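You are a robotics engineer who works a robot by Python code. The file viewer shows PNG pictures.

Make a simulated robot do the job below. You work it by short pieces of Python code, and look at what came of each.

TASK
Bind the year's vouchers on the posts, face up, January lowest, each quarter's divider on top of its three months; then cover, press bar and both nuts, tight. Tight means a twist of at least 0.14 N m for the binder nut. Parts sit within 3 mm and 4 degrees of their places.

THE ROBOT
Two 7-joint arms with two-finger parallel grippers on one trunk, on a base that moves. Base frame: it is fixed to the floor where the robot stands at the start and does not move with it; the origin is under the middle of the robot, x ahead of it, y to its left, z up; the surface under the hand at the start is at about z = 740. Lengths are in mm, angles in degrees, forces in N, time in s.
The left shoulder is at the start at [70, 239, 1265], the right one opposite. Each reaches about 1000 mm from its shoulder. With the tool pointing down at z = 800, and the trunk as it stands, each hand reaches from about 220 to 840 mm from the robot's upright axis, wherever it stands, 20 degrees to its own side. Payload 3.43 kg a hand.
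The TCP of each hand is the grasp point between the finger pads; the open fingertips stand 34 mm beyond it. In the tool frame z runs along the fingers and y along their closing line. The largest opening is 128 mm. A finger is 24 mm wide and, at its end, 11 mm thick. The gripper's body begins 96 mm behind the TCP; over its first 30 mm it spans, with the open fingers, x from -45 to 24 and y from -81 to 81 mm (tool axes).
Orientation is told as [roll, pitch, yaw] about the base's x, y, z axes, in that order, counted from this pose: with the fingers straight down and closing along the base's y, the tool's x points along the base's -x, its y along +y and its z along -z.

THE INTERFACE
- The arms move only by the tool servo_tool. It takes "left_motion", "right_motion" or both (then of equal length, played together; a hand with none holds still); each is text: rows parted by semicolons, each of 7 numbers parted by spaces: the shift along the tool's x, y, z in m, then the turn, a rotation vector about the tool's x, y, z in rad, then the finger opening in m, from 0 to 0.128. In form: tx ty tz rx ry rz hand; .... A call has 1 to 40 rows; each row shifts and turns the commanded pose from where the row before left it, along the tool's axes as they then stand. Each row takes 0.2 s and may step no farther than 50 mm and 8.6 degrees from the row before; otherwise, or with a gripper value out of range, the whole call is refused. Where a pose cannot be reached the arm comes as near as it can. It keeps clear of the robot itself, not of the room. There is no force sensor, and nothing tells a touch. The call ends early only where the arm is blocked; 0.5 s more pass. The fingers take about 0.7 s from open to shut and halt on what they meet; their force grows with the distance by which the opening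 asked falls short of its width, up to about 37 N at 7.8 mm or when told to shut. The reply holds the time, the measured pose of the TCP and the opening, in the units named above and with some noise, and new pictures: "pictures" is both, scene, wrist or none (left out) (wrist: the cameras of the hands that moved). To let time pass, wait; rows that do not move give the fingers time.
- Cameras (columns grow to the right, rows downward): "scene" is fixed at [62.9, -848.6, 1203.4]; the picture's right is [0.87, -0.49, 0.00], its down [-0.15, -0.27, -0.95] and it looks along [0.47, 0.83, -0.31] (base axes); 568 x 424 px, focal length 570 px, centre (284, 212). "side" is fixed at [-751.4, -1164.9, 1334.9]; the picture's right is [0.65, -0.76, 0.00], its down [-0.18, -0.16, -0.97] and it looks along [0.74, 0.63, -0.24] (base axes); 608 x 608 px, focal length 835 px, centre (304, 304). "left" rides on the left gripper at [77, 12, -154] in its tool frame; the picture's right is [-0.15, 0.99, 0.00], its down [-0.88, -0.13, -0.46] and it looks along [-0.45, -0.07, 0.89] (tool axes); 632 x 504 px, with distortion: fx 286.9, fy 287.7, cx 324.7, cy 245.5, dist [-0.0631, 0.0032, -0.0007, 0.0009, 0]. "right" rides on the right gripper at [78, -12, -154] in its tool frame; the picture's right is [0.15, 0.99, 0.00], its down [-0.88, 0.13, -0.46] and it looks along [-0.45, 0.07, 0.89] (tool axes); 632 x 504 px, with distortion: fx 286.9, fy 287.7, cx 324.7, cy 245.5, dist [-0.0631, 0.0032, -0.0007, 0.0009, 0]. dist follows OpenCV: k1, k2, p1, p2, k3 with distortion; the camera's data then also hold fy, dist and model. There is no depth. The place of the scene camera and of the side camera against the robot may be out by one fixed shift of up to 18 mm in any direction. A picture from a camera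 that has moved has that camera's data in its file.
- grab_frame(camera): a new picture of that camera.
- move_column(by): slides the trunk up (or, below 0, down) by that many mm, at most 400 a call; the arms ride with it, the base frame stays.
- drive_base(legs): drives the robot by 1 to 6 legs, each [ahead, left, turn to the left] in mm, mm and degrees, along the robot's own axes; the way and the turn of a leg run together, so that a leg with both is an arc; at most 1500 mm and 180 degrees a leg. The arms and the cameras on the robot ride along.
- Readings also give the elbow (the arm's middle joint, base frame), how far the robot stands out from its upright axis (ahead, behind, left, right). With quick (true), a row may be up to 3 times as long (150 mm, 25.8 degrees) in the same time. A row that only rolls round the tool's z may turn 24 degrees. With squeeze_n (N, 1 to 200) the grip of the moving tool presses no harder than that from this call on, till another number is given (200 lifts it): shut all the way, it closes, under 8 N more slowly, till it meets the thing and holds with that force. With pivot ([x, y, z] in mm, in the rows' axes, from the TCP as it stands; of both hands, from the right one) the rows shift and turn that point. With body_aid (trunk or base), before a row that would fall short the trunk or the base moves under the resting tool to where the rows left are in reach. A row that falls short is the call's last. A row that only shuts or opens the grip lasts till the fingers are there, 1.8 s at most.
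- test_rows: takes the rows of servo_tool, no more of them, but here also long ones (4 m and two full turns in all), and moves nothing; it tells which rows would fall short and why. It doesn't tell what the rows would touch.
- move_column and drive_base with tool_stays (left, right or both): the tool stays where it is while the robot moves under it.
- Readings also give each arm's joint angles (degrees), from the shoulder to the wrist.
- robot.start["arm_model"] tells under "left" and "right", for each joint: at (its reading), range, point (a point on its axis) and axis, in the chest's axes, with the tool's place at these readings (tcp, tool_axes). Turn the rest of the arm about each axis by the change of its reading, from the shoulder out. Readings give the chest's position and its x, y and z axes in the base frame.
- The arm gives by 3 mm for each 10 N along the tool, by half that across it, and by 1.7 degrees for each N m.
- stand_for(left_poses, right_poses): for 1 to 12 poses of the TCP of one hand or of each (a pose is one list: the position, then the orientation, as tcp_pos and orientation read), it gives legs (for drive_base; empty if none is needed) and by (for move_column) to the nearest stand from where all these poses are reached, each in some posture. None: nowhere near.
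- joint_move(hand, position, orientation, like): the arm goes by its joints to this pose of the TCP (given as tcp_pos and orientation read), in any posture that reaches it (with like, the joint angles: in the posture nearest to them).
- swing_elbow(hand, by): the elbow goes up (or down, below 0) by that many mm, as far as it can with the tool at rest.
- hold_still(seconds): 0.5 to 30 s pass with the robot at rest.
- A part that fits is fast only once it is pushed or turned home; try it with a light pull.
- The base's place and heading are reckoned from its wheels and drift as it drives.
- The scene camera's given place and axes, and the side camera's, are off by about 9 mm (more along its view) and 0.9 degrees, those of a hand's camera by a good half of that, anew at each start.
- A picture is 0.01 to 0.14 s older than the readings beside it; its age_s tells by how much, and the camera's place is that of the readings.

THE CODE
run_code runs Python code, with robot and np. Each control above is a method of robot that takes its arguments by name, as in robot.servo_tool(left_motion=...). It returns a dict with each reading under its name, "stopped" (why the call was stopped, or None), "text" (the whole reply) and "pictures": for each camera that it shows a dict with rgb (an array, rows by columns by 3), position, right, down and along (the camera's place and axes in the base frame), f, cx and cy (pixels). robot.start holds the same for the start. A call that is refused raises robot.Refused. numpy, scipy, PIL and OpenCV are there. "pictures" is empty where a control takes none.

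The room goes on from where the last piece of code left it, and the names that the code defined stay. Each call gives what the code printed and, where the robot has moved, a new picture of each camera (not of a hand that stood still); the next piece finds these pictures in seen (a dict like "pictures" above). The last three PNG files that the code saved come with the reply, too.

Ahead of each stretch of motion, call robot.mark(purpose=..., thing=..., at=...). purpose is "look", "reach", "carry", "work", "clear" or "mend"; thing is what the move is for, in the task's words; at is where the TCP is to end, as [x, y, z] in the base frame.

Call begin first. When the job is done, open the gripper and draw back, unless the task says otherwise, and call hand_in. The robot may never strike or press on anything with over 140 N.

Request:
begin()

```text
The code runs in /workdir/runs/start0.
time: 0.0
left_tcp_pos: [605.6, 102.4, 1364.2]
left_orientation: [0.1, 0.0, 0.2]
left_opening: 127.9
left_joint angles: [121.2, 21.1, -87.6, 76.8, -63.8, 108.9, -119.1]
left_elbow: [420.4, 362.7, 1477.2]
right_tcp_pos: [335.8, -135.7, 1256.1]
right_orientation: [0.1, 0.1, 0.0]
right_opening: 128.0
right_joint angles: [97.0, 25.7, -48.0, 135.2, -50.8, 114.8, -59.1]
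right_elbow: [461.3, -403.9, 1336.3]
trunk travel left (down, up): [-745.0, 195.0]
robot x, y, heading: [-4.0, 2.9, -0.3]
stands out: [660.0, 299.0, 437.0, 485.0]
chest position: [4.7, -0.2, 1264.3]
chest axes: [[1.0, 0.0, -0.0042], [0.0, 1.0, 0.0002], [0.0042, -0.0002, 1.0]]
at 0 s; pictures: scene, right, left, side
```

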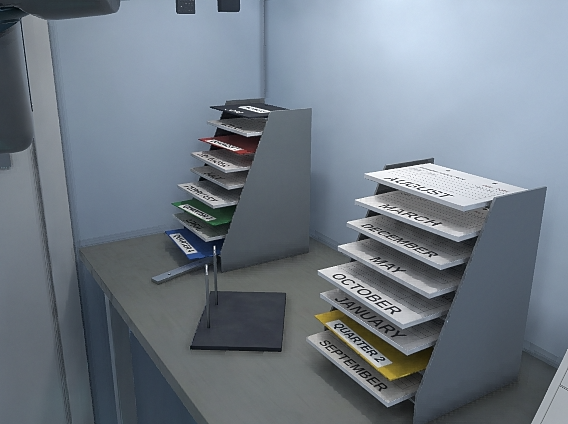

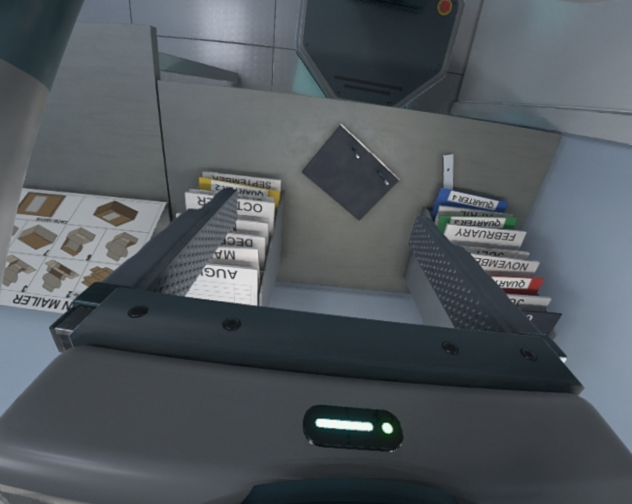

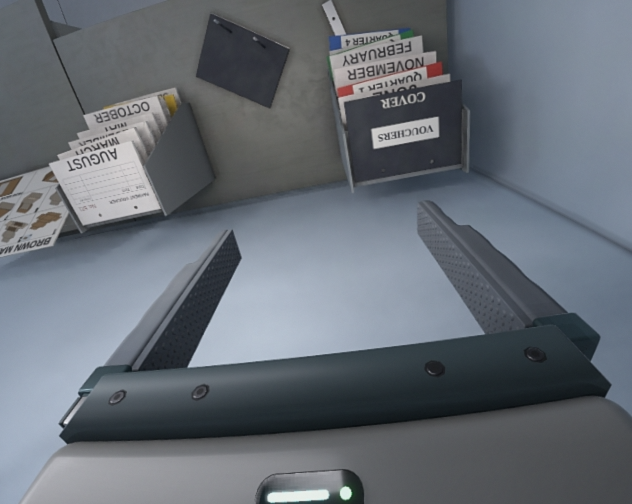

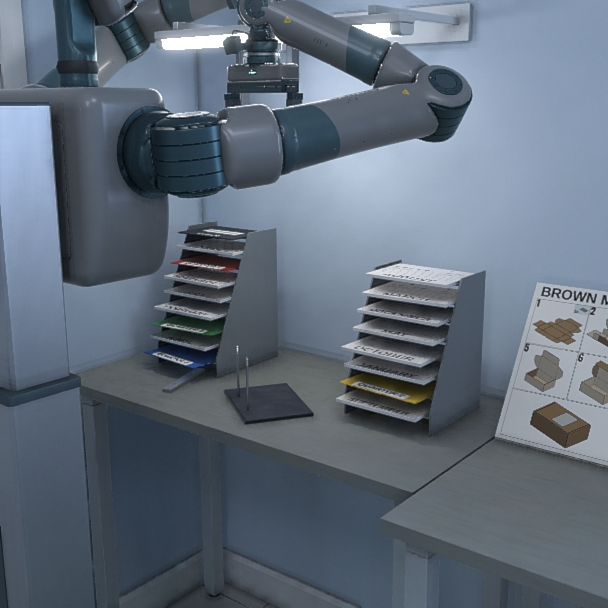

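```python
import cv2, json
from PIL import Image
st=robot.start
for k,v in st.items():
    if k not in('pictures',): print(k, v)
for c,p in st['pictures'].items():
    print(c,{k:v for k,v in p.items() if k!='rgb'})
def crop(p,box,s,name):
    im=Image.fromarray(p['rgb'] if isinstance(p,dict) else p).crop(box)
    im=im.resize((int(im.width*s),int(im.height*s)),Image.LANCZOS); im.save(name)
P0=st['pictures']
crop(P0['scene'],(130,80,330,370),4,'a.png')
crop(P0['scene'],(290,140,560,424),4,'b.png')
crop(P0['right'],(160,100,570,340),3,'c.png')
```

```text
stopped None
text time: 0.0
left_tcp_pos: [605.6, 102.4, 1364.2]
left_orientation: [0.1, 0.0, 0.2]
left_opening: 127.9
left_joint angles: [121.2, 21.1, -87.6, 76.8, -63.8, 108.9, -119.1]
left_elbow: [420.4, 362.7, 1477.2]
right_tcp_pos: [335.8, -135.7, 1256.1]
right_orientation: [0.1, 0.1, 0.0]
right_opening: 128.0
right_joint angles: [97.0, 25.7, -48.0, 135.2, -50.8, 114.8, -59.1]
right_elbow: [461.3, -403.9, 1336.3]
trunk travel left (down, up): [-745.0, 195.0]
robot x, y, heading: [-4.0, 2.9, -0.3]
stands out: [660.0, 299.0, 437.0, 485.0]
chest position: [4.7, -0.2, 1264.3]
chest axes: [[1.0, 0.0, -0.0042], [0.0, 1.0, 0.0002], [0.0042, -0.0002, 1.0]]
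time 0.0
left_tcp_pos [605.6, 102.4, 1364.2]
left_orientation [0.1, 0.0, 0.2]
left_opening 127.9
left_joint angles [121.2, 21.1, -87.6, 76.8, -63.8, 108.9, -119.1]
left_elbow [420.4, 362.7, 1477.2]
right_tcp_pos [335.8, -135.7, 1256.1]
right_orientation [0.1, 0.1, 0.0]
right_opening 128.0
right_joint angles [97.0, 25.7, -48.0, 135.2, -50.8, 114.8, -59.1]
right_elbow [461.3, -403.9, 1336.3]
trunk travel left (down, up) [-745.0, 195.0]
robot x, y, heading [-4.0, 2.9, -0.3]
stands out [660.0, 299.0, 437.0, 485.0]
chest position [4.7, -0.2, 1264.3]
chest axes [[1.0, 0.0, -0.0042], [0.0, 1.0, 0.0002], [0.0042, -0.0002, 1.0]]
arm_model {'left': {'at': [121.24, 21.08, -87.61, 76.82, -63.75, 108.94, -119.12], 'range': [[-66.0, 170.0], [-23.0, 147.0], [-147.0, 147.0], [2.0, 144.0], [-164.0, 164.0], [-115.0, 115.0], [-172.0, 172.0]], 'point': [[64.7, 163.5, 0.6], [64.7, 239.6, 0.6], [167.0, 285.9, 63.2], [414.9, 363.4, 216.6], [487.5, 292.8, 265.8], [592.5, 103.8, 341.0], [592.9, 103.8, 286.0]], 'axis': [[0.0, -1.0, 0.0002], [-0.5222, 0.0001, 0.8528], [-0.7957, -0.3598, -0.4872], [0.5345, -0.039, -0.8442], [-0.4587, 0.8256, -0.3286], [0.8731, 0.4875, 0.0064], [-0.0076, 0.0006, 1.0]], 'slides': [False, False, False, False, False, False, False], 'tcp': [594.3, 103.7, 105.0], 'tool_axes': [[-1.0, -0.0011, -0.0076], [-0.0011, 1.0, -0.0006], [0.0076, -0.0006, -1.0]]}, 'right': {'at': [97.0, 25.68, -48.03, 135.19, -50.8, 114.77, -59.14], 'range': [[-66.0, 170.0], [-23.0, 147.0], [-147.0, 147.0], [2.0, 144.0], [-164.0, 164.0], [-115.0, 115.0], [-172.0, 172.0]], 'point': [[64.7, -163.1, 0.7], [64.7, -239.2, 0.7], [179.7, -294.9, 15.3], [455.4, -403.0, 72.3], [431.0, -313.5, 136.0], [323.8, -135.0, 231.1], [324.1, -135.0, 176.1]], 'axis': [[0.0, -1.0, 0.0002], [0.126, -0.0002, -0.992], [0.8941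, -0.4333, 0.1137], [-0.3812, -0.6026, 0.7011], [-0.4685, 0.7797, 0.4154], [-0.8585, -0.5127, -0.0059], [0.0071, -0.0003, -1.0]], 'slides': [False, False, False, False, False, False, False], 'tcp': [325.4, -135.1, -4.9], 'tool_axes': [[-1.0, 0.0003, -0.0071], [0.0003, 1.0, -0.0003], [0.0071, -0.0003, -1.0]]}}
scene {'position': array([  62.9, -848.6, 1203.4]), 'right': array([ 0.8713, -0.4908,  0.    ]), 'down': array([-0.1517, -0.2693, -0.951 ]), 'along': array([ 0.4668,  0.8286, -0.3091]), 'f': 570.1, 'cx': 284.0, 'cy': 212.0, 'age_s': 0.11}
right {'position': array([ 258. , -147.2, 1409.8]), 'right': array([-1.450e-01,  9.895e-01, -8.000e-04]), 'down': array([0.8808, 0.1295, 0.4553]), 'along': array([ 0.4506,  0.0653, -0.8903]), 'f': 286.9, 'cx': 324.7, 'cy': 245.5, 'fy': 287.7, 'dist': array([-0.0631,  0.0032, -0.0007,  0.0009,  0.    ]), 'model': 'radial', 'age_s': 0.139}
left {'position': array([ 529.5,  114.4, 1518.1]), 'right': array([ 1.453e-01,  9.894e-01, -8.000e-04]), 'down': array([ 0.8816, -0.1292,  0.454 ]), 'along': array([ 0.4491, -0.0667, -0.891 ]), 'f': 286.9, 'cx': 324.7, 'cy': 245.5, 'fy': 287.7, 'dist': array([-0.0631,  0.0032, -0.0007,  0.0009,  0.    ]), 'model': 'radial', 'age_s': 0.111}
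side {'position': array([ -751.4, -1164.9,  1334.9]), 'right': array([ 0.6485, -0.7612,  0.    ]), 'down': array([-0.1843, -0.157 , -0.9702]), 'along': array([ 0.7386,  0.6292, -0.2421]), 'f': 835.2, 'cx': 304.0, 'cy': 304.0, 'age_s': 0.117}
at 0 s; pictures: a.png, b.png, c.png
```

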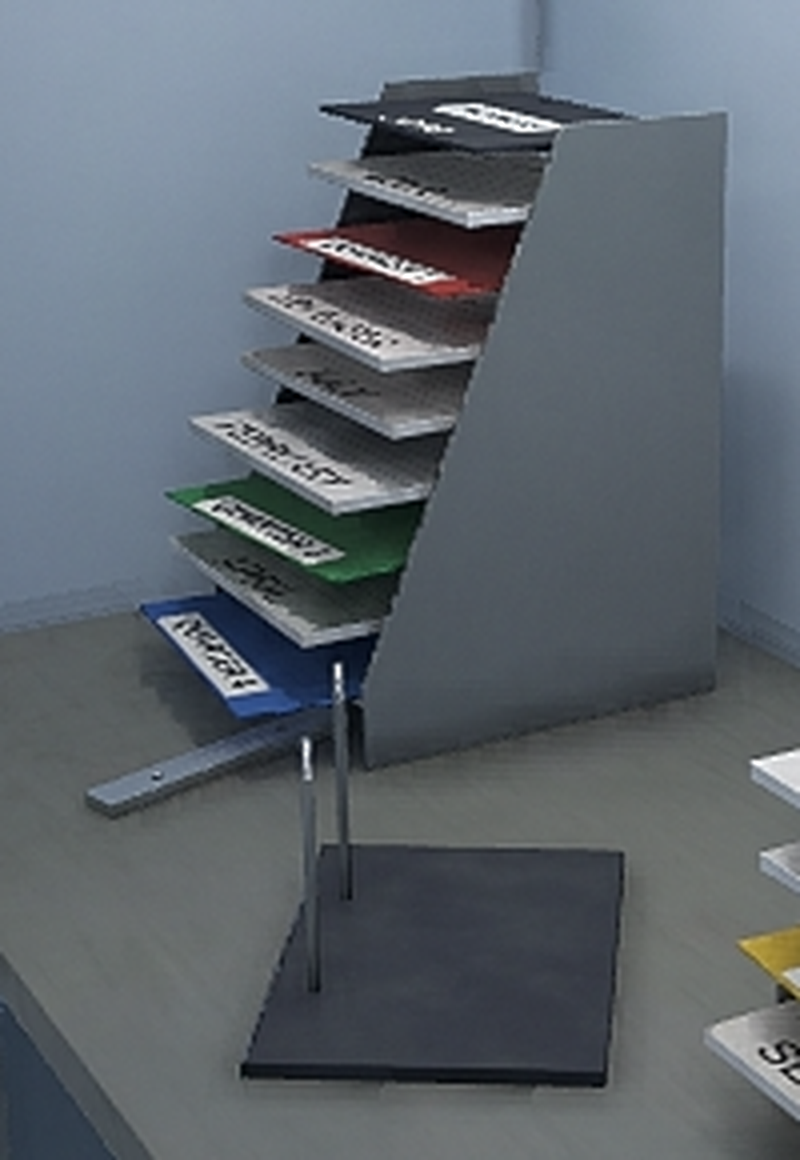

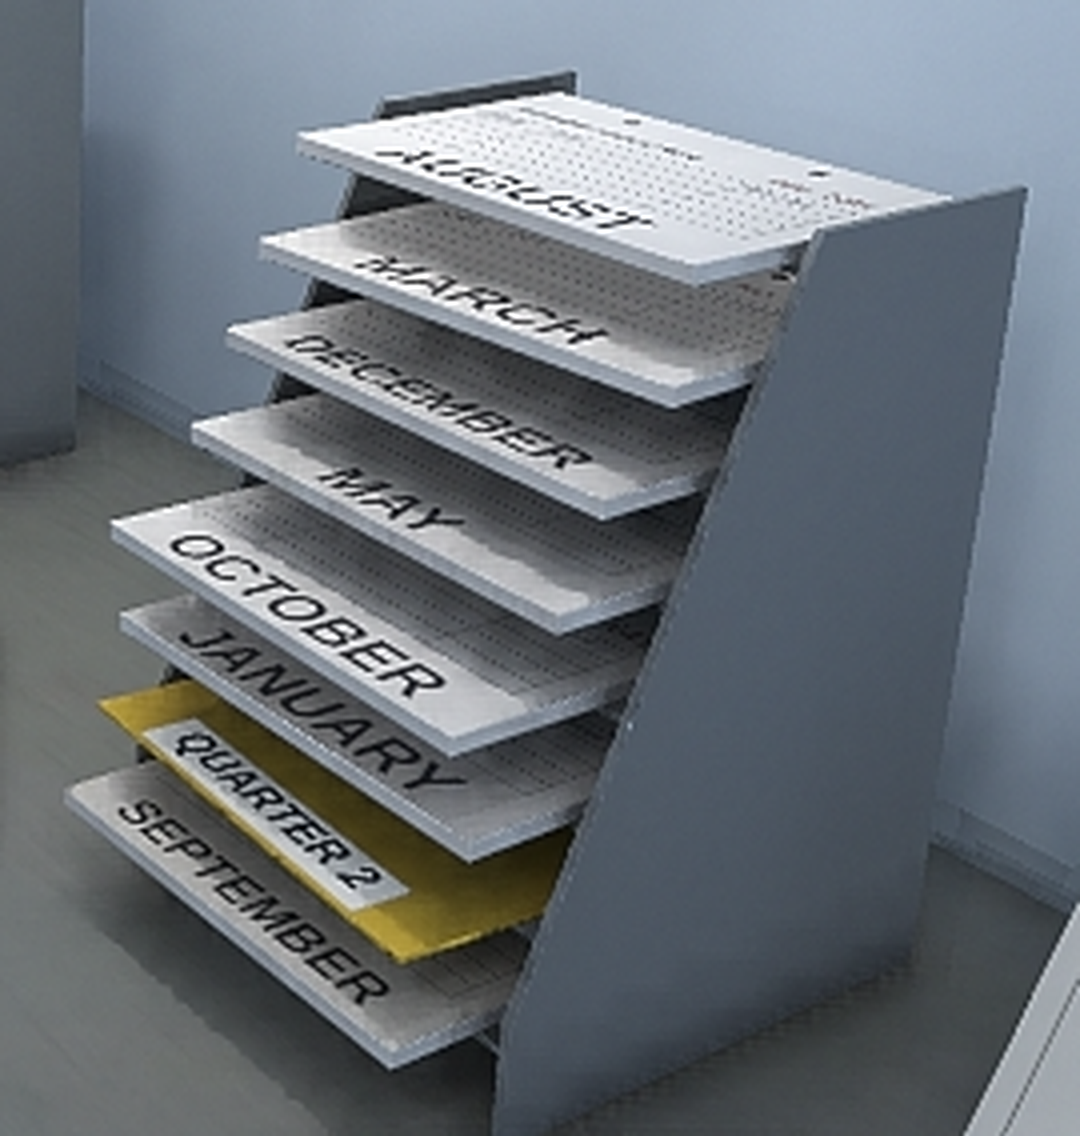

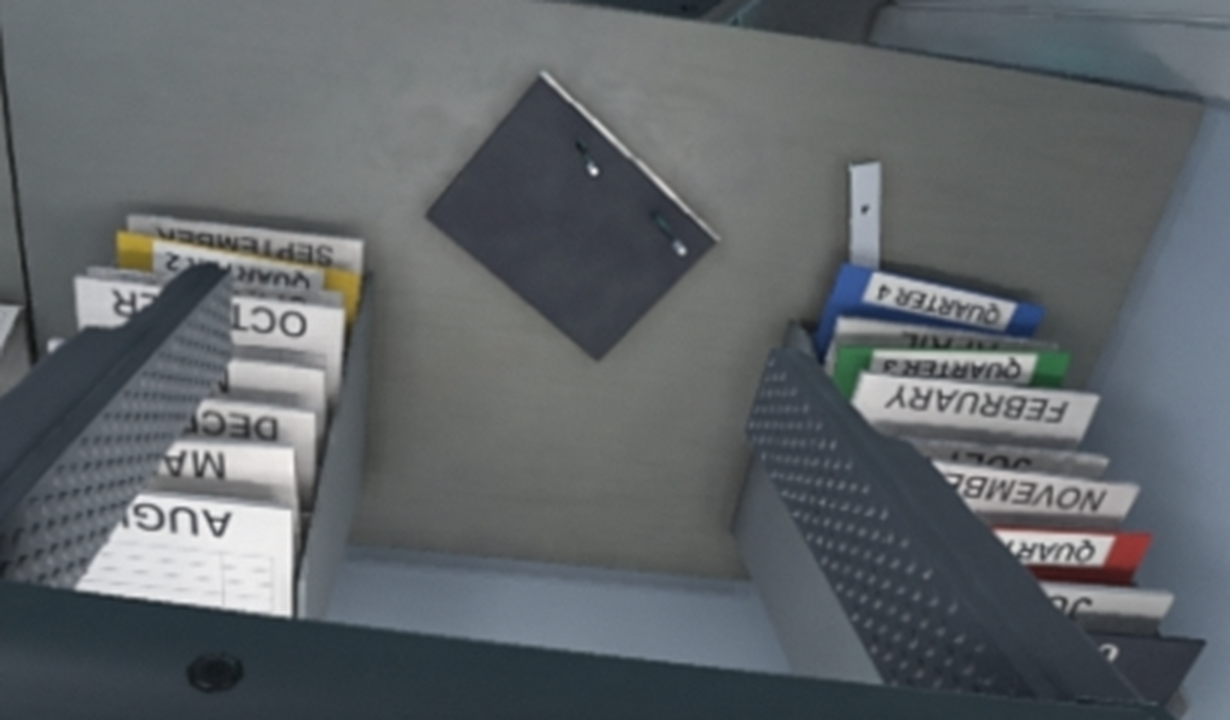

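```python
crop(P0['left'],(170,0,490,210),4,'a.png')
crop(P0['side'],(120,200,510,460),3.4,'b.png')
crop(P0['left'],(30,60,230,250),5,'c.png')
```

```text
at 0 s; pictures: a.png, b.png, c.png
```

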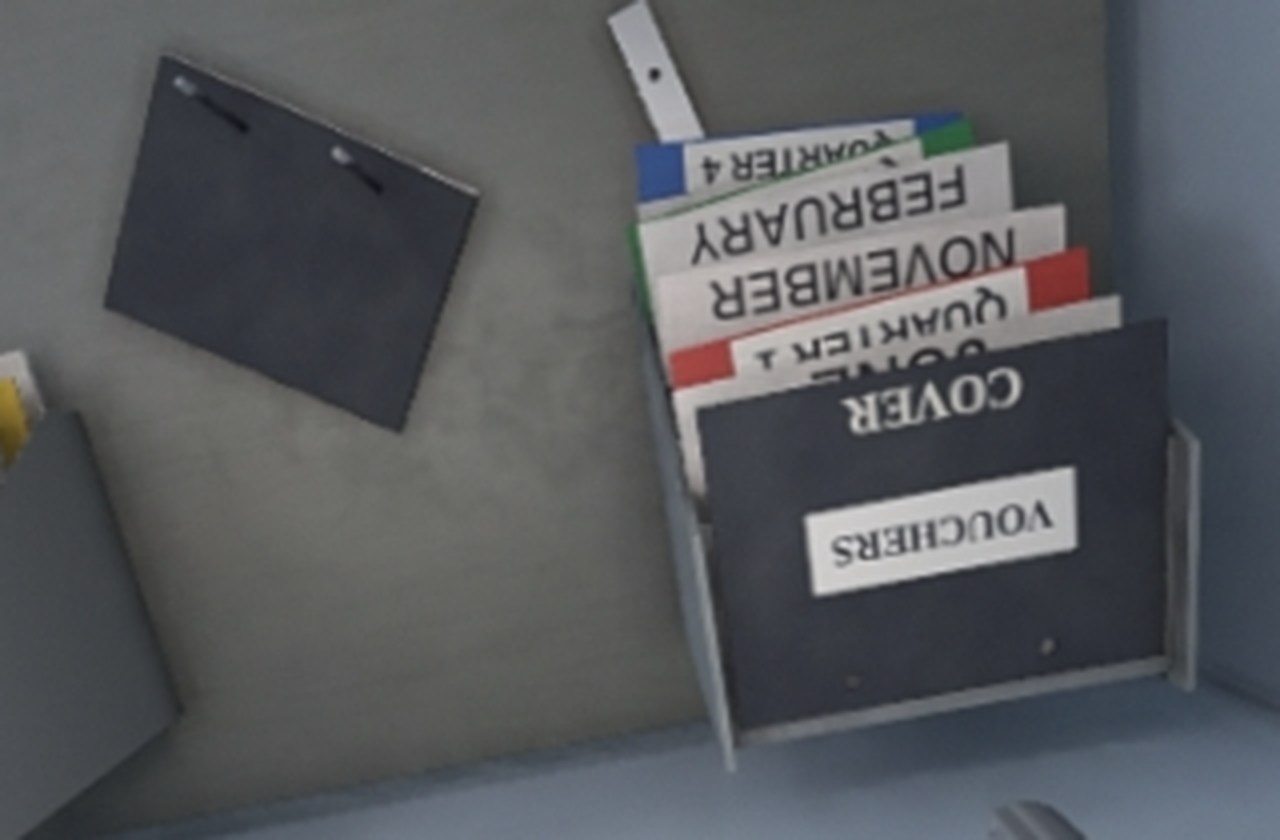

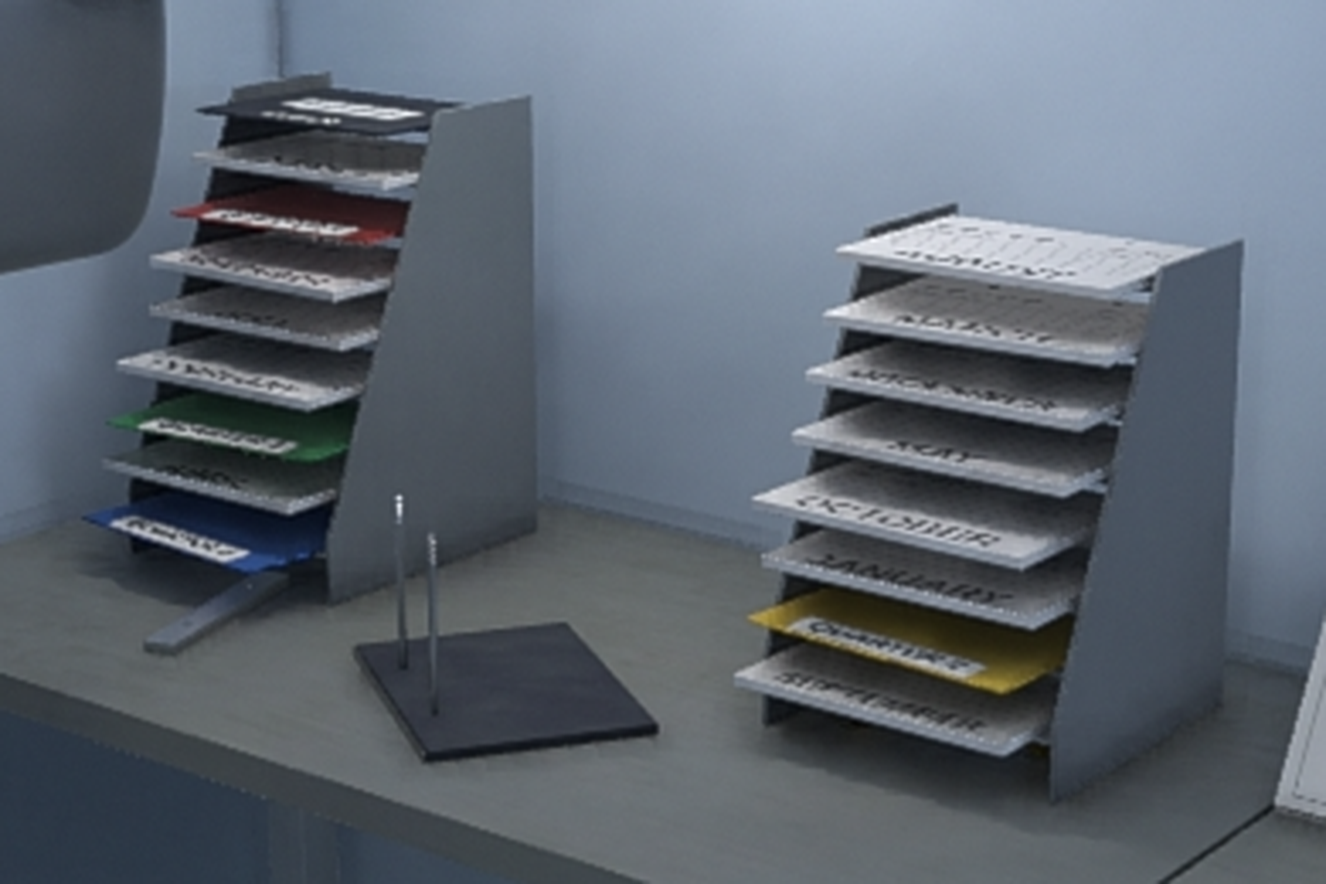

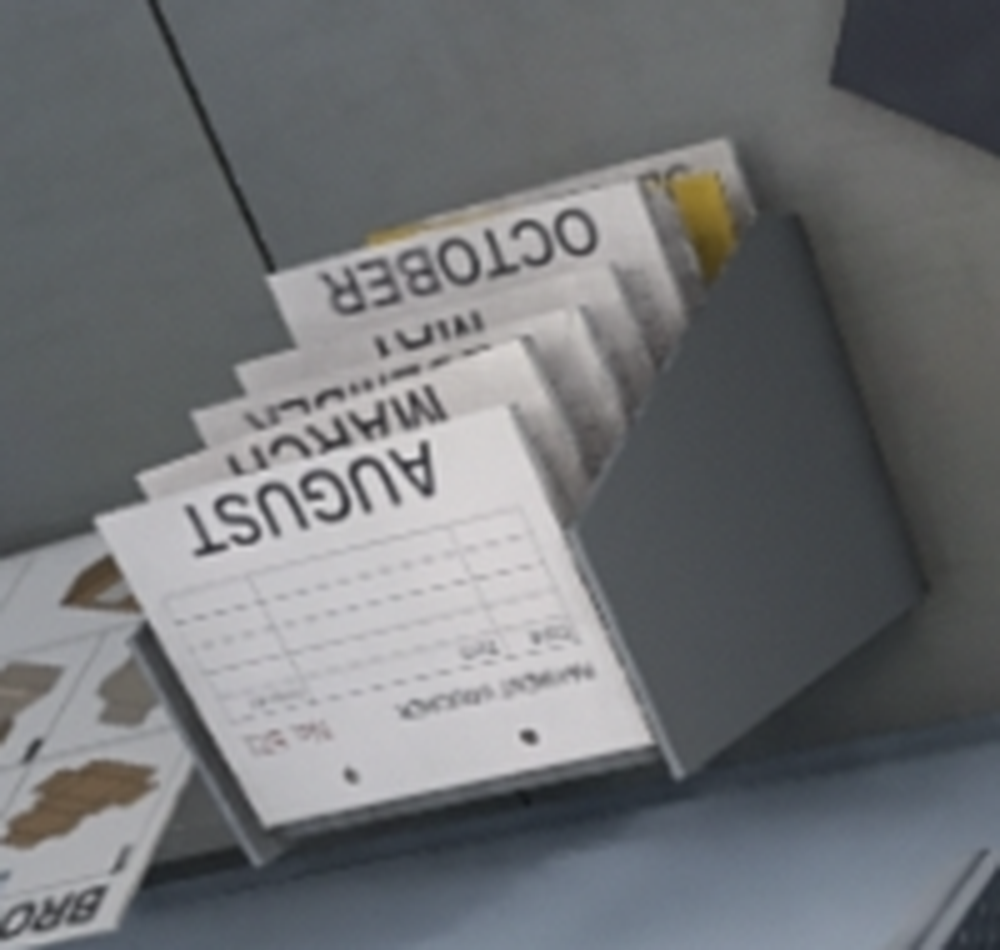

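```python
def avg(cam,n=8):
    fr=[robot.grab_frame(camera=cam) for i in range(n)]
    p=dict(fr[0]['pictures'][cam])
    p['rgb']=np.mean([f['pictures'][cam]['rgb'].astype(float) for f in fr],0).round().astype(np.uint8)
    for k in ('position','right','down','along'):
        p[k]=np.mean([f['pictures'][cam][k] for f in fr],0)
    return p
A={c:avg(c,10) for c in ('scene','side','left','right')}
def crop(p,box,s,name,gamma=1.0):
    a=p['rgb'] if isinstance(p,dict) else p
    if gamma!=1: a=(255*(a/255.)**gamma).astype(np.uint8)
    im=Image.fromarray(a).crop(box)
    im=im.resize((int(im.width*s),int(im.height*s)),Image.BICUBIC); im.save(name)
crop(A['side'],(320,370,480,450),8,'a.png',0.6)
crop(A['scene'],(290,330,480,424),7,'b.png',0.6)
crop(A['side'],(130,330,290,410),8,'c.png',0.6)
print(robot.grab_frame(camera='left')['time'])
```

```text
Traceback (most recent call last):
  File "code3", line 18, in <module>
    print(robot.grab_frame(camera='left')['time'])
          ~~~~~~~~~~~~~~~~~~~~~~~~~~~~~~~^^^^^^^^
KeyError: 'time'
at 0 s; pictures: a.png, b.png, c.png
```

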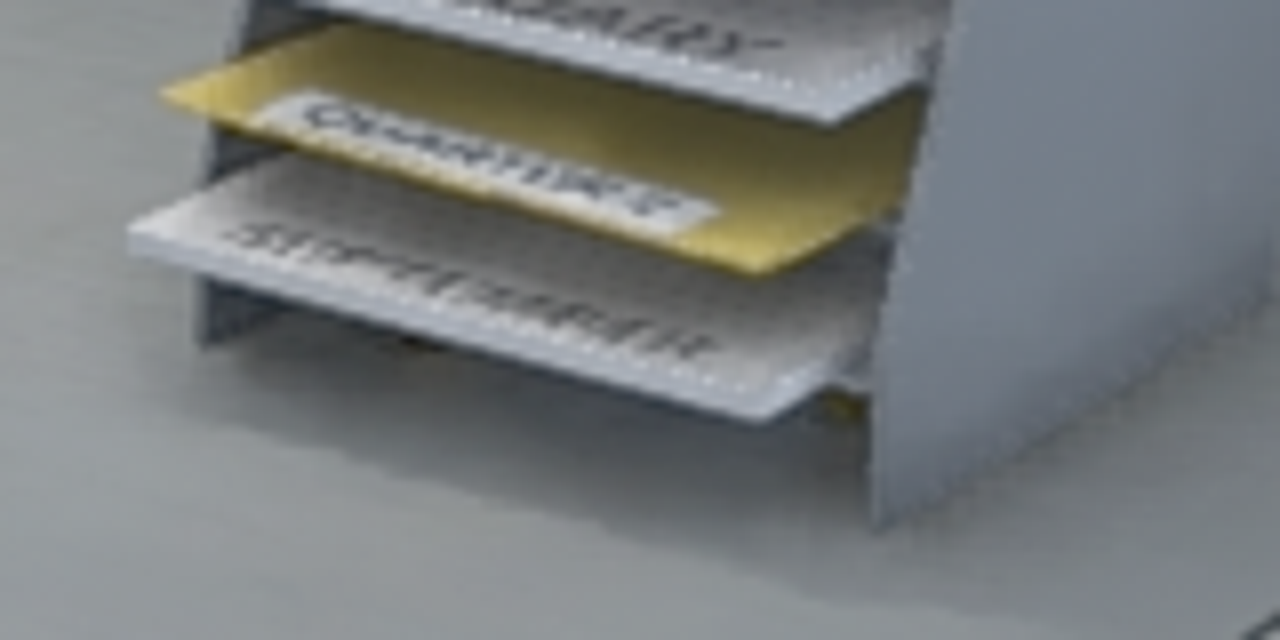

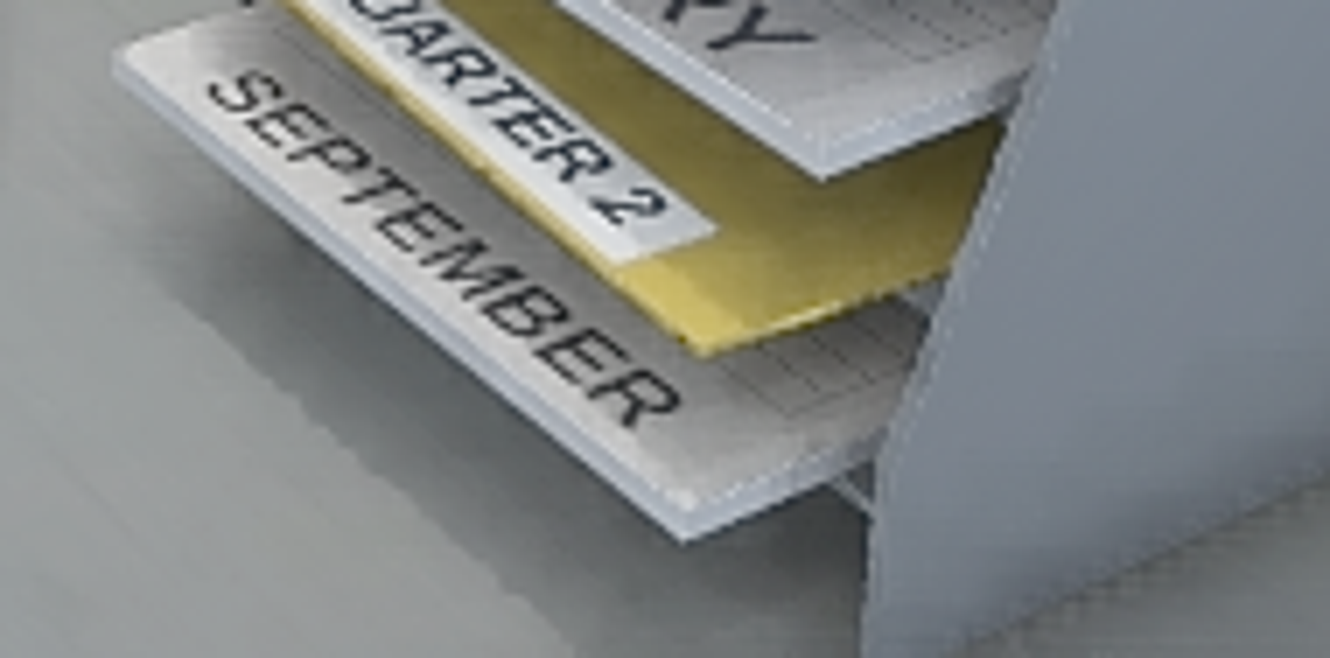

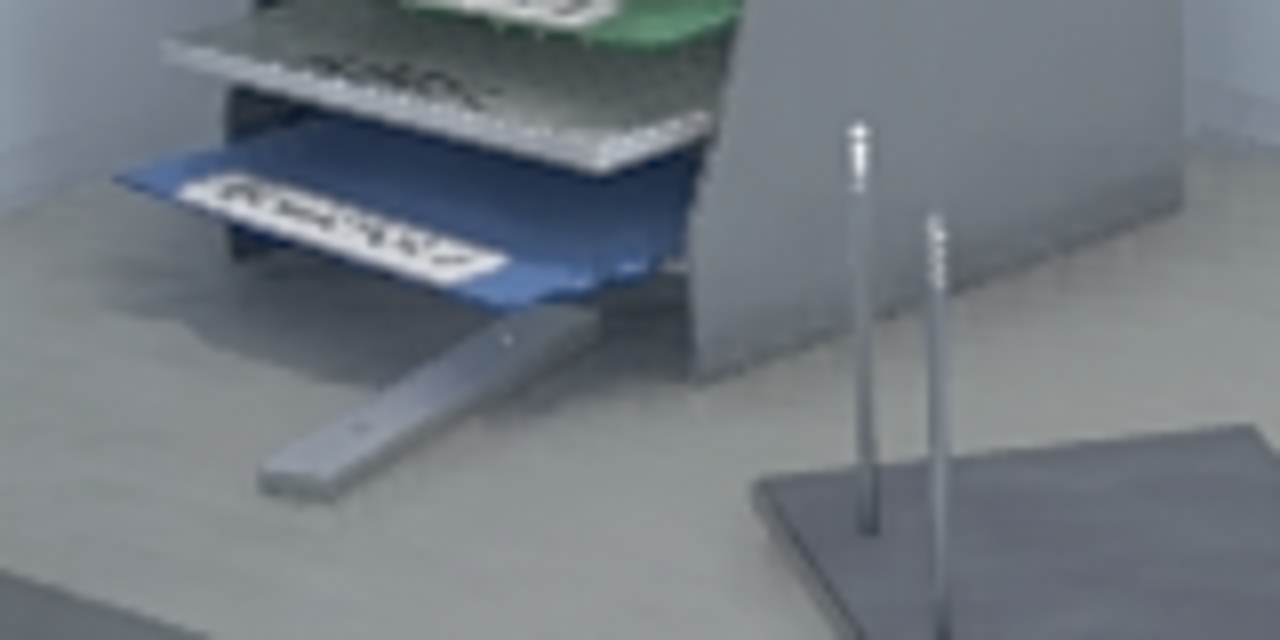

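```python
from scipy.spatial.transform import Rotation as Rot
from scipy.optimize import least_squares
np.set_printoptions(precision=2,suppress=True,linewidth=160)
def camR(p):
    R=np.array([p['right'],p['down'],p['along']],float).T
    U,_,Vt=np.linalg.svd(R); return U@Vt
def Kof(p): return np.array([[p['f'],0,p['cx']],[0,p.get('fy',p['f']),p['cy']],[0,0,1.]])
def proj(p,X):
    X=np.atleast_2d(np.array(X,float)); c=(X-np.array(p['position']))@camR(p)
    x=c[:,0]/c[:,2]; y=c[:,1]/c[:,2]
    if 'dist' in p:
        k1,k2,p1,p2,k3=p['dist']; r2=x*x+y*y; g=1+k1*r2+k2*r2*r2+k3*r2**3
        x,y=x*g+2*p1*x*y+p2*(r2+2*x*x), y*g+p1*(r2+2*y*y)+2*p2*x*y
    return np.c_[x*p['f']+p['cx'],y*p.get('fy',p['f'])+p['cy']]
def ray(p,uv):
    uv=np.array(uv,float).reshape(-1,1,2)
    d=np.array(p['dist'],float) if 'dist' in p else np.zeros(5)
    n=cv2.undistortPointsIter(uv,Kof(p),d,None,None,(cv2.TERM_CRITERIA_COUNT|cv2.TERM_CRITERIA_EPS,50,1e-9)).reshape(-1,2)
    v=np.c_[n,np.ones(len(n))]@camR(p).T
    return v/np.linalg.norm(v,axis=1)[:,None]
def onz(p,uv,z):
    v=ray(p,uv); o=np.array(p['position']); return o+v*((z-o[2])/v[:,2])[:,None]
def tri(obs):
    M=np.zeros((3,3)); b=np.zeros(3)
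    for p,uv in obs:
        v=ray(p,uv)[0]; Q=np.eye(3)-np.outer(v,v); M+=Q; b+=Q@np.array(p['position'])
    X=np.linalg.solve(M,b)
    return X,[ (proj(p,X)[0]-np.array(uv)).round(1).tolist() for p,uv in obs]
def cv(o,s): return lambda x,y:(o[0]+x/s,o[1]+y/s)
sc=cv((130,80),4); sd=cv((120,200),3.4); rr=cv((160,100),3); ll=cv((170,0),4); sc2=cv((290,140),4); l2=cv((30,60),5)
F={
'cA':dict(scene=sc(243,1068),side=sd(426,752),right=rr(541,73),left=ll(163,53)),
'cB':dict(scene=sc(322,846),side=sd(354,647),right=rr(718,240),left=ll(480,192)),
'cC':dict(scene=sc(625,853),side=sd(566,623),right=rr(598,360),left=ll(402,433)),
'cD':dict(scene=sc(606,1075),side=sd(658,726),right=rr(427,215),left=ll(105,303)),
't1':dict(scene=sc(308,738),side=sd(432,535),right=rr(595,173),left=ll(178,81)),
't2':dict(scene=sc(339,662),side=sd(399,495),right=rr(683,250),left=ll(336,152)),
'b1':dict(scene=sc(314,991),side=sd(434,714),right=rr(578,146),left=ll(245,128)),
'b2':dict(scene=sc(346,899),side=sd(403,668),right=rr(654,213),left=ll(380,189)),
'augL':dict(scene=sc2(298,134),side=sd(836,249),right=rr(293,508),left=l2(510,404)),
'augR':dict(scene=sc2(695,268),side=sd(1100,282),left=l2(95,515)),
'augH1':dict(scene=sc2(631,121),left=l2(529,737)),
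'augH2':dict(scene=sc2(819,173),left=l2(351,776)),
'covL':dict(scene=sc(320,108),side=sd(196,110),right=rr(1205,640),left=ll(1167,318)),
'covR':dict(scene=sc(490,148),side=sd(365,130),left=ll(698,408)),
'sepL':dict(scene=sc2(66,792),side=sd(735,676),right=rr(364,240),left=l2(726,139)),
'sepR':dict(scene=sc2(392,1052),side=sd(1003,745),right=rr(129,215)),
'q4L':dict(scene=sc(140,607),side=sd(82,517),right=rr(1045,308),left=ll(962,112)),
'q4R':dict(scene=sc(238,714),side=sd(248,570),right=rr(842,264),left=ll(637,145)),
'bar1':dict(scene=sc(86,792),side=sd(144,643),right=rr(880,162),left=ll(645,0)),
'bar2':dict(scene=sc(112,804),side=sd(170,648),right=rr(850,164),left=ll(608,20)),
'barH':dict(scene=sc(157,776),right=rr(865,209),left=ll(655,74)),
}
for k,f in F.items():
    X,e=tri([(A[c],uv) for c,uv in f.items()]); print(k,X,e)
```

```text
cA [ 307.46 -112.15  736.26] [[-4.1, 2.0], [-1.6, -1.4], [-2.8, 3.2], [0.7, 0.1]]
cB [406.95  49.41 734.98] [[-3.1, 2.8], [-2.1, -2.1], [-2.0, 2.2], [-0.2, 1.2]]
cC [524.98 -23.73 733.68] [[-3.5, 3.1], [-1.4, -1.1], [-1.7, 3.2], [-0.3, 0.1]]
cD [ 424.32 -183.93  734.82] [[-5.0, 3.0], [-1.5, -1.2], [-3.0, 3.4], [0.8, 0.1]]
t1 [353.22 -75.21 847.24] [[-4.5, 3.1], [-1.4, -2.6], [-3.5, 2.8], [1.3, 1.0]]
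t2 [394.94  -6.75 847.29] [[-4.1, 3.0], [-1.5, -2.1], [-3.2, 3.4], [0.5, 0.4]]
b1 [352.42 -75.26 737.47] [[-3.4, 2.6], [-1.3, -1.9], [-2.3, 2.3], [0.7, 0.5]]
b2 [394.87  -6.62 736.82] [[-3.4, 2.5], [-1.7, -1.6], [-2.2, 2.9], [0.1, 0.4]]
augL [ 534.7  -227.35 1002.6 ] [[-4.6, 4.2], [0.2, -1.1], [-3.5, 4.6], [1.1, -1.2]]
augR [ 543.01 -403.85 1007.08] [[-5.2, -0.2], [3.9, -1.0], [1.4, -0.4]]
augH1 [ 653.77 -273.14 1008.13] [[-0.8, 0.4], [-0.3, 0.6]]
augH2 [ 657.1  -354.64 1007.76] [[-0.7, 0.4], [-0.3, 0.4]]
covL [ 529.85  320.06 1030.44] [[-2.7, 3.3], [-1.6, -2.7], [-1.2, 3.0], [-2.6, 2.4]]
covR [ 539.    145.06 1033.12] [[-6.3, 2.7], [4.3, -2.3], [1.2, 2.7]]
sepL [ 442.38 -227.24  770.23] [[-4.8, 3.1], [-0.8, -1.0], [-3.1, 3.9], [1.0, -0.9]]
sepR [ 447.3  -403.39  771.04] [[-6.7, 3.8], [-1.0, -0.2], [-2.4, 3.9]]
q4L [411.51 318.07 765.62] [[-2.2, 2.5], [-2.3, -2.5], [-1.4, 2.0], [-1.4, 1.8]]
q4R [402.83 140.75 767.55] [[-2.5, 2.9], [-2.1, -2.4], [-1.6, 2.1], [-0.7, 1.3]]
bar1 [328.79 157.07 736.  ] [[-3.0, 3.0], [-2.3, -3.0], [-2.5, 2.5], [-0.2, 1.2]]
bar2 [334.23 135.76 736.11] [[-3.4, 3.5], [-1.4, -3.0], [-1.9, 2.7], [-0.1, 0.7]]
barH [363.95 157.49 741.9 ] [[-3.4, 0.4], [-1.2, 2.4], [-0.3, 0.3]]
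at 0 s; pictures: none, as the robot has not moved
```

```python
r=robot.grab_frame(camera='left'); print([k for k in r], r['text'])
del F['covR']['side'], F['augR']['side']
cams=['scene','side','left','right']
def adj(p,d):
    q=dict(p); R=Rot.from_rotvec(d[3:]).as_matrix()@camR(p)
    q['position']=np.array(p['position'])+d[:3]; q['right'],q['down'],q['along']=R.T; return q
keys=list(F); X0=np.array([tri([(A[c],uv) for c,uv in F[k].items()])[0] for k in keys])
def res(x):
    out=[]; X=x[24:].reshape(-1,3)
    for i,c in enumerate(cams):
        d=x[6*i:6*i+6]; q=adj(A[c],d); s=1 if i<2 else .55
        out+=list(d[:3]/(6*s))+list(d[3:]/np.radians(.6*s))
        for j,k in enumerate(keys):
            if c in F[k]: out+=list((proj(q,X[j])[0]-F[k][c])/.5)
    return np.array(out)
s=least_squares(res,np.r_[np.zeros(24),X0.ravel()],loss='soft_l1')
B={c:adj(A[c],s.x[6*i:6*i+6]) for i,c in enumerate(cams)}
for i,c in enumerate(cams): print(c,s.x[6*i:6*i+3],np.degrees(s.x[6*i+3:6*i+6]))
for k in keys: 
    X,e=tri([(B[c],uv) for c,uv in F[k].items()]); print(k,X,e)
zt=729
print('edge',onz(B['right'],[(160,81),(360,103),(560,132)],zt), onz(B['scene'],[(78,247),(200,424)],zt))
print('back',onz(B['right'],[rr(350,545),rr(740,580)],zt), onz(B['left'],[ll(1105,100),ll(1112,300),ll(400,770)],zt))
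print('rackL foot',onz(B['scene'],[sc(366,769),sc(716,688)],zt),onz(B['side'],[sd(329,603),sd(537,530),sd(131,552)],zt))
print('rackR foot',onz(B['side'],[sd(1052,800),sd(1222,703),sd(764,724)],zt))
n=cv((320,370),8)
print('nuts',onz(B['side'],[n(420,350),n(848,408)],zt+2))
```

```text
['stopped', 'text', 'taken', 'pictures'] taken
scene [-7.76 11.08 -0.93] [-0.23 -0.2  -0.04]
side [-1.21 -3.2   1.23] [0.37 0.01 0.19]
left [-0.92  0.21 -6.43] [ 0.15  0.   -0.29]
right [ 4.59 -0.99  5.65] [-0.05 -0.22  0.45]
cA [ 307.18 -107.81  738.85] [[0.2, -0.6], [0.1, 0.6], [0.1, 0.0], [-0.2, -0.2]]
cB [406.05  53.36 738.41] [[0.2, -0.0], [-0.3, -0.1], [0.3, -0.4], [-0.2, 0.6]]
cC [523.45 -19.52 738.26] [[-0.3, 0.0], [-0.0, 0.2], [0.3, 0.3], [-0.4, 0.1]]
cD [ 423.76 -178.98  738.37] [[-0.7, -0.1], [-0.3, 0.1], [-0.4, 0.1], [0.1, 0.5]]
t1 [352.73 -70.79 849.93] [[-0.0, 0.1], [-0.0, -0.5], [-0.4, -0.6], [0.5, 0.4]]
t2 [394.16  -2.54 850.38] [[-0.2, -0.0], [-0.1, -0.0], [-0.5, 0.2], [0.3, -0.2]]
b1 [351.95 -70.91 740.43] [[0.6, -0.2], [0.3, -0.0], [0.4, -0.7], [0.1, 0.2]]
b2 [394.13  -2.47 740.14] [[0.1, -0.3], [0.0, 0.3], [0.1, 0.1], [-0.2, -0.1]]
augL [ 533.17 -221.26 1006.84] [[0.3, 0.2], [-0.1, -0.1], [0.1, 0.1], [-0.2, -0.1]]
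augR [ 539.48 -398.42 1006.54] [[-0.1, 0.1], [-0.0, 0.1]]
augH1 [ 647.63 -264.82 1008.16] [[0.4, -0.2], [0.1, -0.3]]
augH2 [ 651.01 -345.44 1007.69] [[0.1, -0.1], [0.1, -0.1]]
covL [ 526.85  321.52 1034.59] [[0.1, -0.0], [-0.0, 0.0], [-0.2, -0.0], [0.2, -0.3]]
covR [ 536.88  143.25 1036.33] [[-1.6, -0.0], [-0.7, 2.1]]
sepL [ 441.78 -222.    773.84] [[-0.2, -0.0], [0.1, 0.1], [-0.3, 0.4], [0.2, -0.4]]
sepR [ 447.35 -398.55  775.48] [[-0.1, 0.1], [0.0, -0.0], [-0.0, 0.1]]
q4L [410.04 321.24 768.8 ] [[0.2, -0.2], [-0.1, 0.2], [0.1, -0.0], [-0.1, 0.0]]
q4R [401.75 144.38 770.83] [[0.5, 0.1], [-0.2, -0.1], [0.5, -0.3], [-0.3, 0.2]]
bar1 [327.97 160.85 738.56] [[-0.1, 0.4], [-0.2, -0.4], [-0.3, 0.2], [0.1, -0.1]]
bar2 [333.43 139.55 738.75] [[-0.4, 0.9], [0.7, -0.4], [0.3, 0.3], [0.1, -0.5]]
barH [363.76 161.11 739.99] [[0.0, -0.0], [-0.0, -0.1], [0.0, 0.0]]
edge [[ 274.83 -507.41  729.  ]
 [ 258.12  -73.04  729.  ]
 [ 234.59  401.84  729.  ]] [[ 239.7   423.48  729.  ]
 [ 257.93 -269.35  729.  ]]
back [[ 750.25 -214.86  729.  ]
 [ 732.82  168.77  729.  ]] [[407.68 414.88 729.  ]
 [512.31 419.48 729.  ]
 [734.73 -70.76 729.  ]]
rackL foot [[465.88 142.23 729.  ]
 [677.85 149.38 729.  ]] [[473.82 146.65 729.  ]
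 [681.63 149.83 729.  ]
 [461.59 334.06 729.  ]]
rackR foot [[ 495.99 -399.82  729.  ]
 [ 687.03 -397.58  729.  ]
 [ 485.02 -209.28  729.  ]]
nuts [[ 512.72 -257.32  731.  ]
 [ 547.9  -359.18  731.  ]]
at 0 s; pictures: none, as the robot has not moved
```

```python
AM=st['arm_model']
R0=np.diag([-1.,1,-1])
def ori2R(o): return Rot.from_euler('xyz',o,degrees=True).as_matrix()@R0
def R2ori(R): return Rot.from_matrix(R@R0.T).as_euler('xyz',degrees=True)
def fk(h,q,chest=(0,0,1264.3),heading=0):
    m=AM[h]; R=np.eye(3); t=np.zeros(3); pts=[]
    for i in range(7):
        a=np.array(m['axis'][i]); p=np.array(m['point'][i]); pts.append(R@p+t)
        Ri=Rot.from_rotvec(a/np.linalg.norm(a)*np.radians(q[i]-m['at'][i])).as_matrix()
        t=t+R@(p-Ri@p); R=R@Ri
    H=Rot.from_euler('z',heading,degrees=True).as_matrix(); c=np.array(chest,float)
    return H@(R@np.array(m['tcp'])+t)+c, H@R@np.array(m['tool_axes']).T, np.array(pts)@H.T+c
def ik(h,p,R,q0,chest,heading=0,w=0.02):
    rg=np.array(AM[h]['range'])
    def f(q):
        P,Q,_=fk(h,q,chest,heading)
        return np.r_[P-p,200*Rot.from_matrix(Q@R.T).as_rotvec(),w*(q-q0)]
    s=least_squares(f,np.clip(q0,rg[:,0]+3,rg[:,1]-3),bounds=(rg[:,0]+2,rg[:,1]-2))
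    return s.x,np.linalg.norm(s.fun[:6])
def Rh(yaw,pitch=0,cam='R'):
    y,p=np.radians([yaw,pitch]); z=np.array([np.cos(y)*np.cos(p),np.sin(y)*np.cos(p),-np.sin(p)])
    x=np.array([np.sin(y),-np.cos(y),0])*(1 if cam=='R' else -1)
    return np.c_[x,np.cross(z,x),z]
def Rd(yaw): return ori2R([0,0,yaw])
for h in('left','right'): print(fk(h,st[h+'_joint angles'],st['chest position']))
rng=np.random.default_rng(0)
for cam in 'RL':
  for ch in [(0,0,1264),(-180,0,1264)]:
    print(cam,ch)
    for nm,p,yaw in [('jan',(470,-310,836),25),('bind',(285,-50,770),25),('apr',(290,232,815),25),('cov',(530,232,1035),25),('covout',(400,232,1035),25)]:
        q,e=ik('right',np.array(p),Rh(yaw,0,cam),np.array([10,40,-20,90,0,0,0.]),ch)
        print('  ',nm,q.round(),round(e,1),fk('right',q,ch)[2][3].round())
```

```text
(array([ 599.42,  103.63, 1369.05]), array([[-1.  , -0.  ,  0.01],
       [-0.  ,  1.  , -0.  ],
       [-0.01, -0.  , -1.  ]]), array([[  69.4 ,  163.3 , 1264.9 ],
       [  69.4 ,  239.4 , 1264.9 ],
       [ 171.73,  285.74, 1327.42],
       [ 419.71,  363.34, 1480.64],
       [ 492.38,  292.81, 1529.83],
       [ 597.52,  103.9 , 1605.05],
       [ 597.95,  103.86, 1550.05]]))
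(array([ 330.17, -135.5 , 1259.48]), array([[-1.  ,  0.  ,  0.01],
       [ 0.  ,  1.  , -0.  ],
       [-0.01, -0.  , -1.  ]]), array([[  69.4 , -163.3 , 1265.  ],
       [  69.4 , -239.4 , 1265.  ],
       [ 184.38, -295.14, 1279.6 ],
       [ 460.04, -403.35, 1336.6 ],
       [ 435.63, -313.87, 1400.34],
       [ 328.43, -135.4 , 1495.48],
       [ 328.76, -135.4 , 1440.48]]))
R (0, 0, 1264)
   jan [-26.  32.  -2. 110. -26.  16. -38.] 0.0 [ -67. -463.  922.]
   bind [-44.   1. -15. 109. -33.  26. -70.] 0.0 [-211. -235.  935.]
   apr [ -9.  -1. -78.  92. -98. -52.  -1.] 0.0 [   8. -198.  841.]
   cov [ 13. -12. -58. 109. -46. -50. -49.] 0.0 [ 179. -127.  866.]
   covout [ -7. -13. -65. 119. -59. -47. -56.] 0.0 [  33. -111.  856.]
R (-180, 0, 1264)
   jan [  2.  34. -17.  90. -24.  13. -33.] 0.0 [ -69. -470.  905.]
   bind [-21.   4. -18. 102. -39.  11. -55.] 0.0 [-239. -257.  854.]
   apr [  5.  -5. -66.  84. -86. -41.  -1.] 0.0 [ -61. -175.  843.]
   cov [ 34. -11. -52.  84. -37. -40. -38.] 0.0 [ 136. -135.  932.]
   covout [ 20. -11. -56. 103. -43. -49. -46.] 0.0 [  44. -133.  880.]
L (0, 0, 1264)
   jan [-21.  49. -23. 110.  52.  22.  73.] 0.0 [ -11. -556.  984.]
   bind [-34.  20. -38. 109.  39.  27.  46.] 0.0 [-144. -368.  912.]
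   apr [-33. -14. -47.  92.  30.  24.  29.] 0.0 [-137. -113.  907.]
   cov [  1. -21. -47. 109. -41. -36. 110.] 0.1 [ 93. -64. 874.]
   covout [ -4. -12. -67. 119. 120.  50. -53.] 0.0 [  51. -118.  853.]
L (-180, 0, 1264)
   jan [ 10.  45. -38.  90.  49.  17.  85.] 0.0 [ -35. -530.  959.]
   bind [-16.  14. -31. 102.  45.  12.  49.] 0.0 [-206. -325.  854.]
   apr [-15. -21. -35.  84.  35.  11.  30.] 0.0 [-189.  -68.  877.]
   cov [ 24. -21. -35.  84. -32. -29. 116.] 0.1 [ 71. -68. 917.]
   covout [  7. -21. -43. 103. -38. -36. 112.] 0.1 [-40. -65. 879.]
at 0 s; pictures: none, as the robot has not moved
```

```python
crop(A['side'],(0,0,608,608),2,'a.png',0.8)
crop(A['right'],(0,0,632,260),2.2,'b.png',0.8)
crop(A['scene'],(0,0,568,424),2.2,'c.png',0.8)
```

```text
at 0 s; pictures: a.png, b.png, c.png
```

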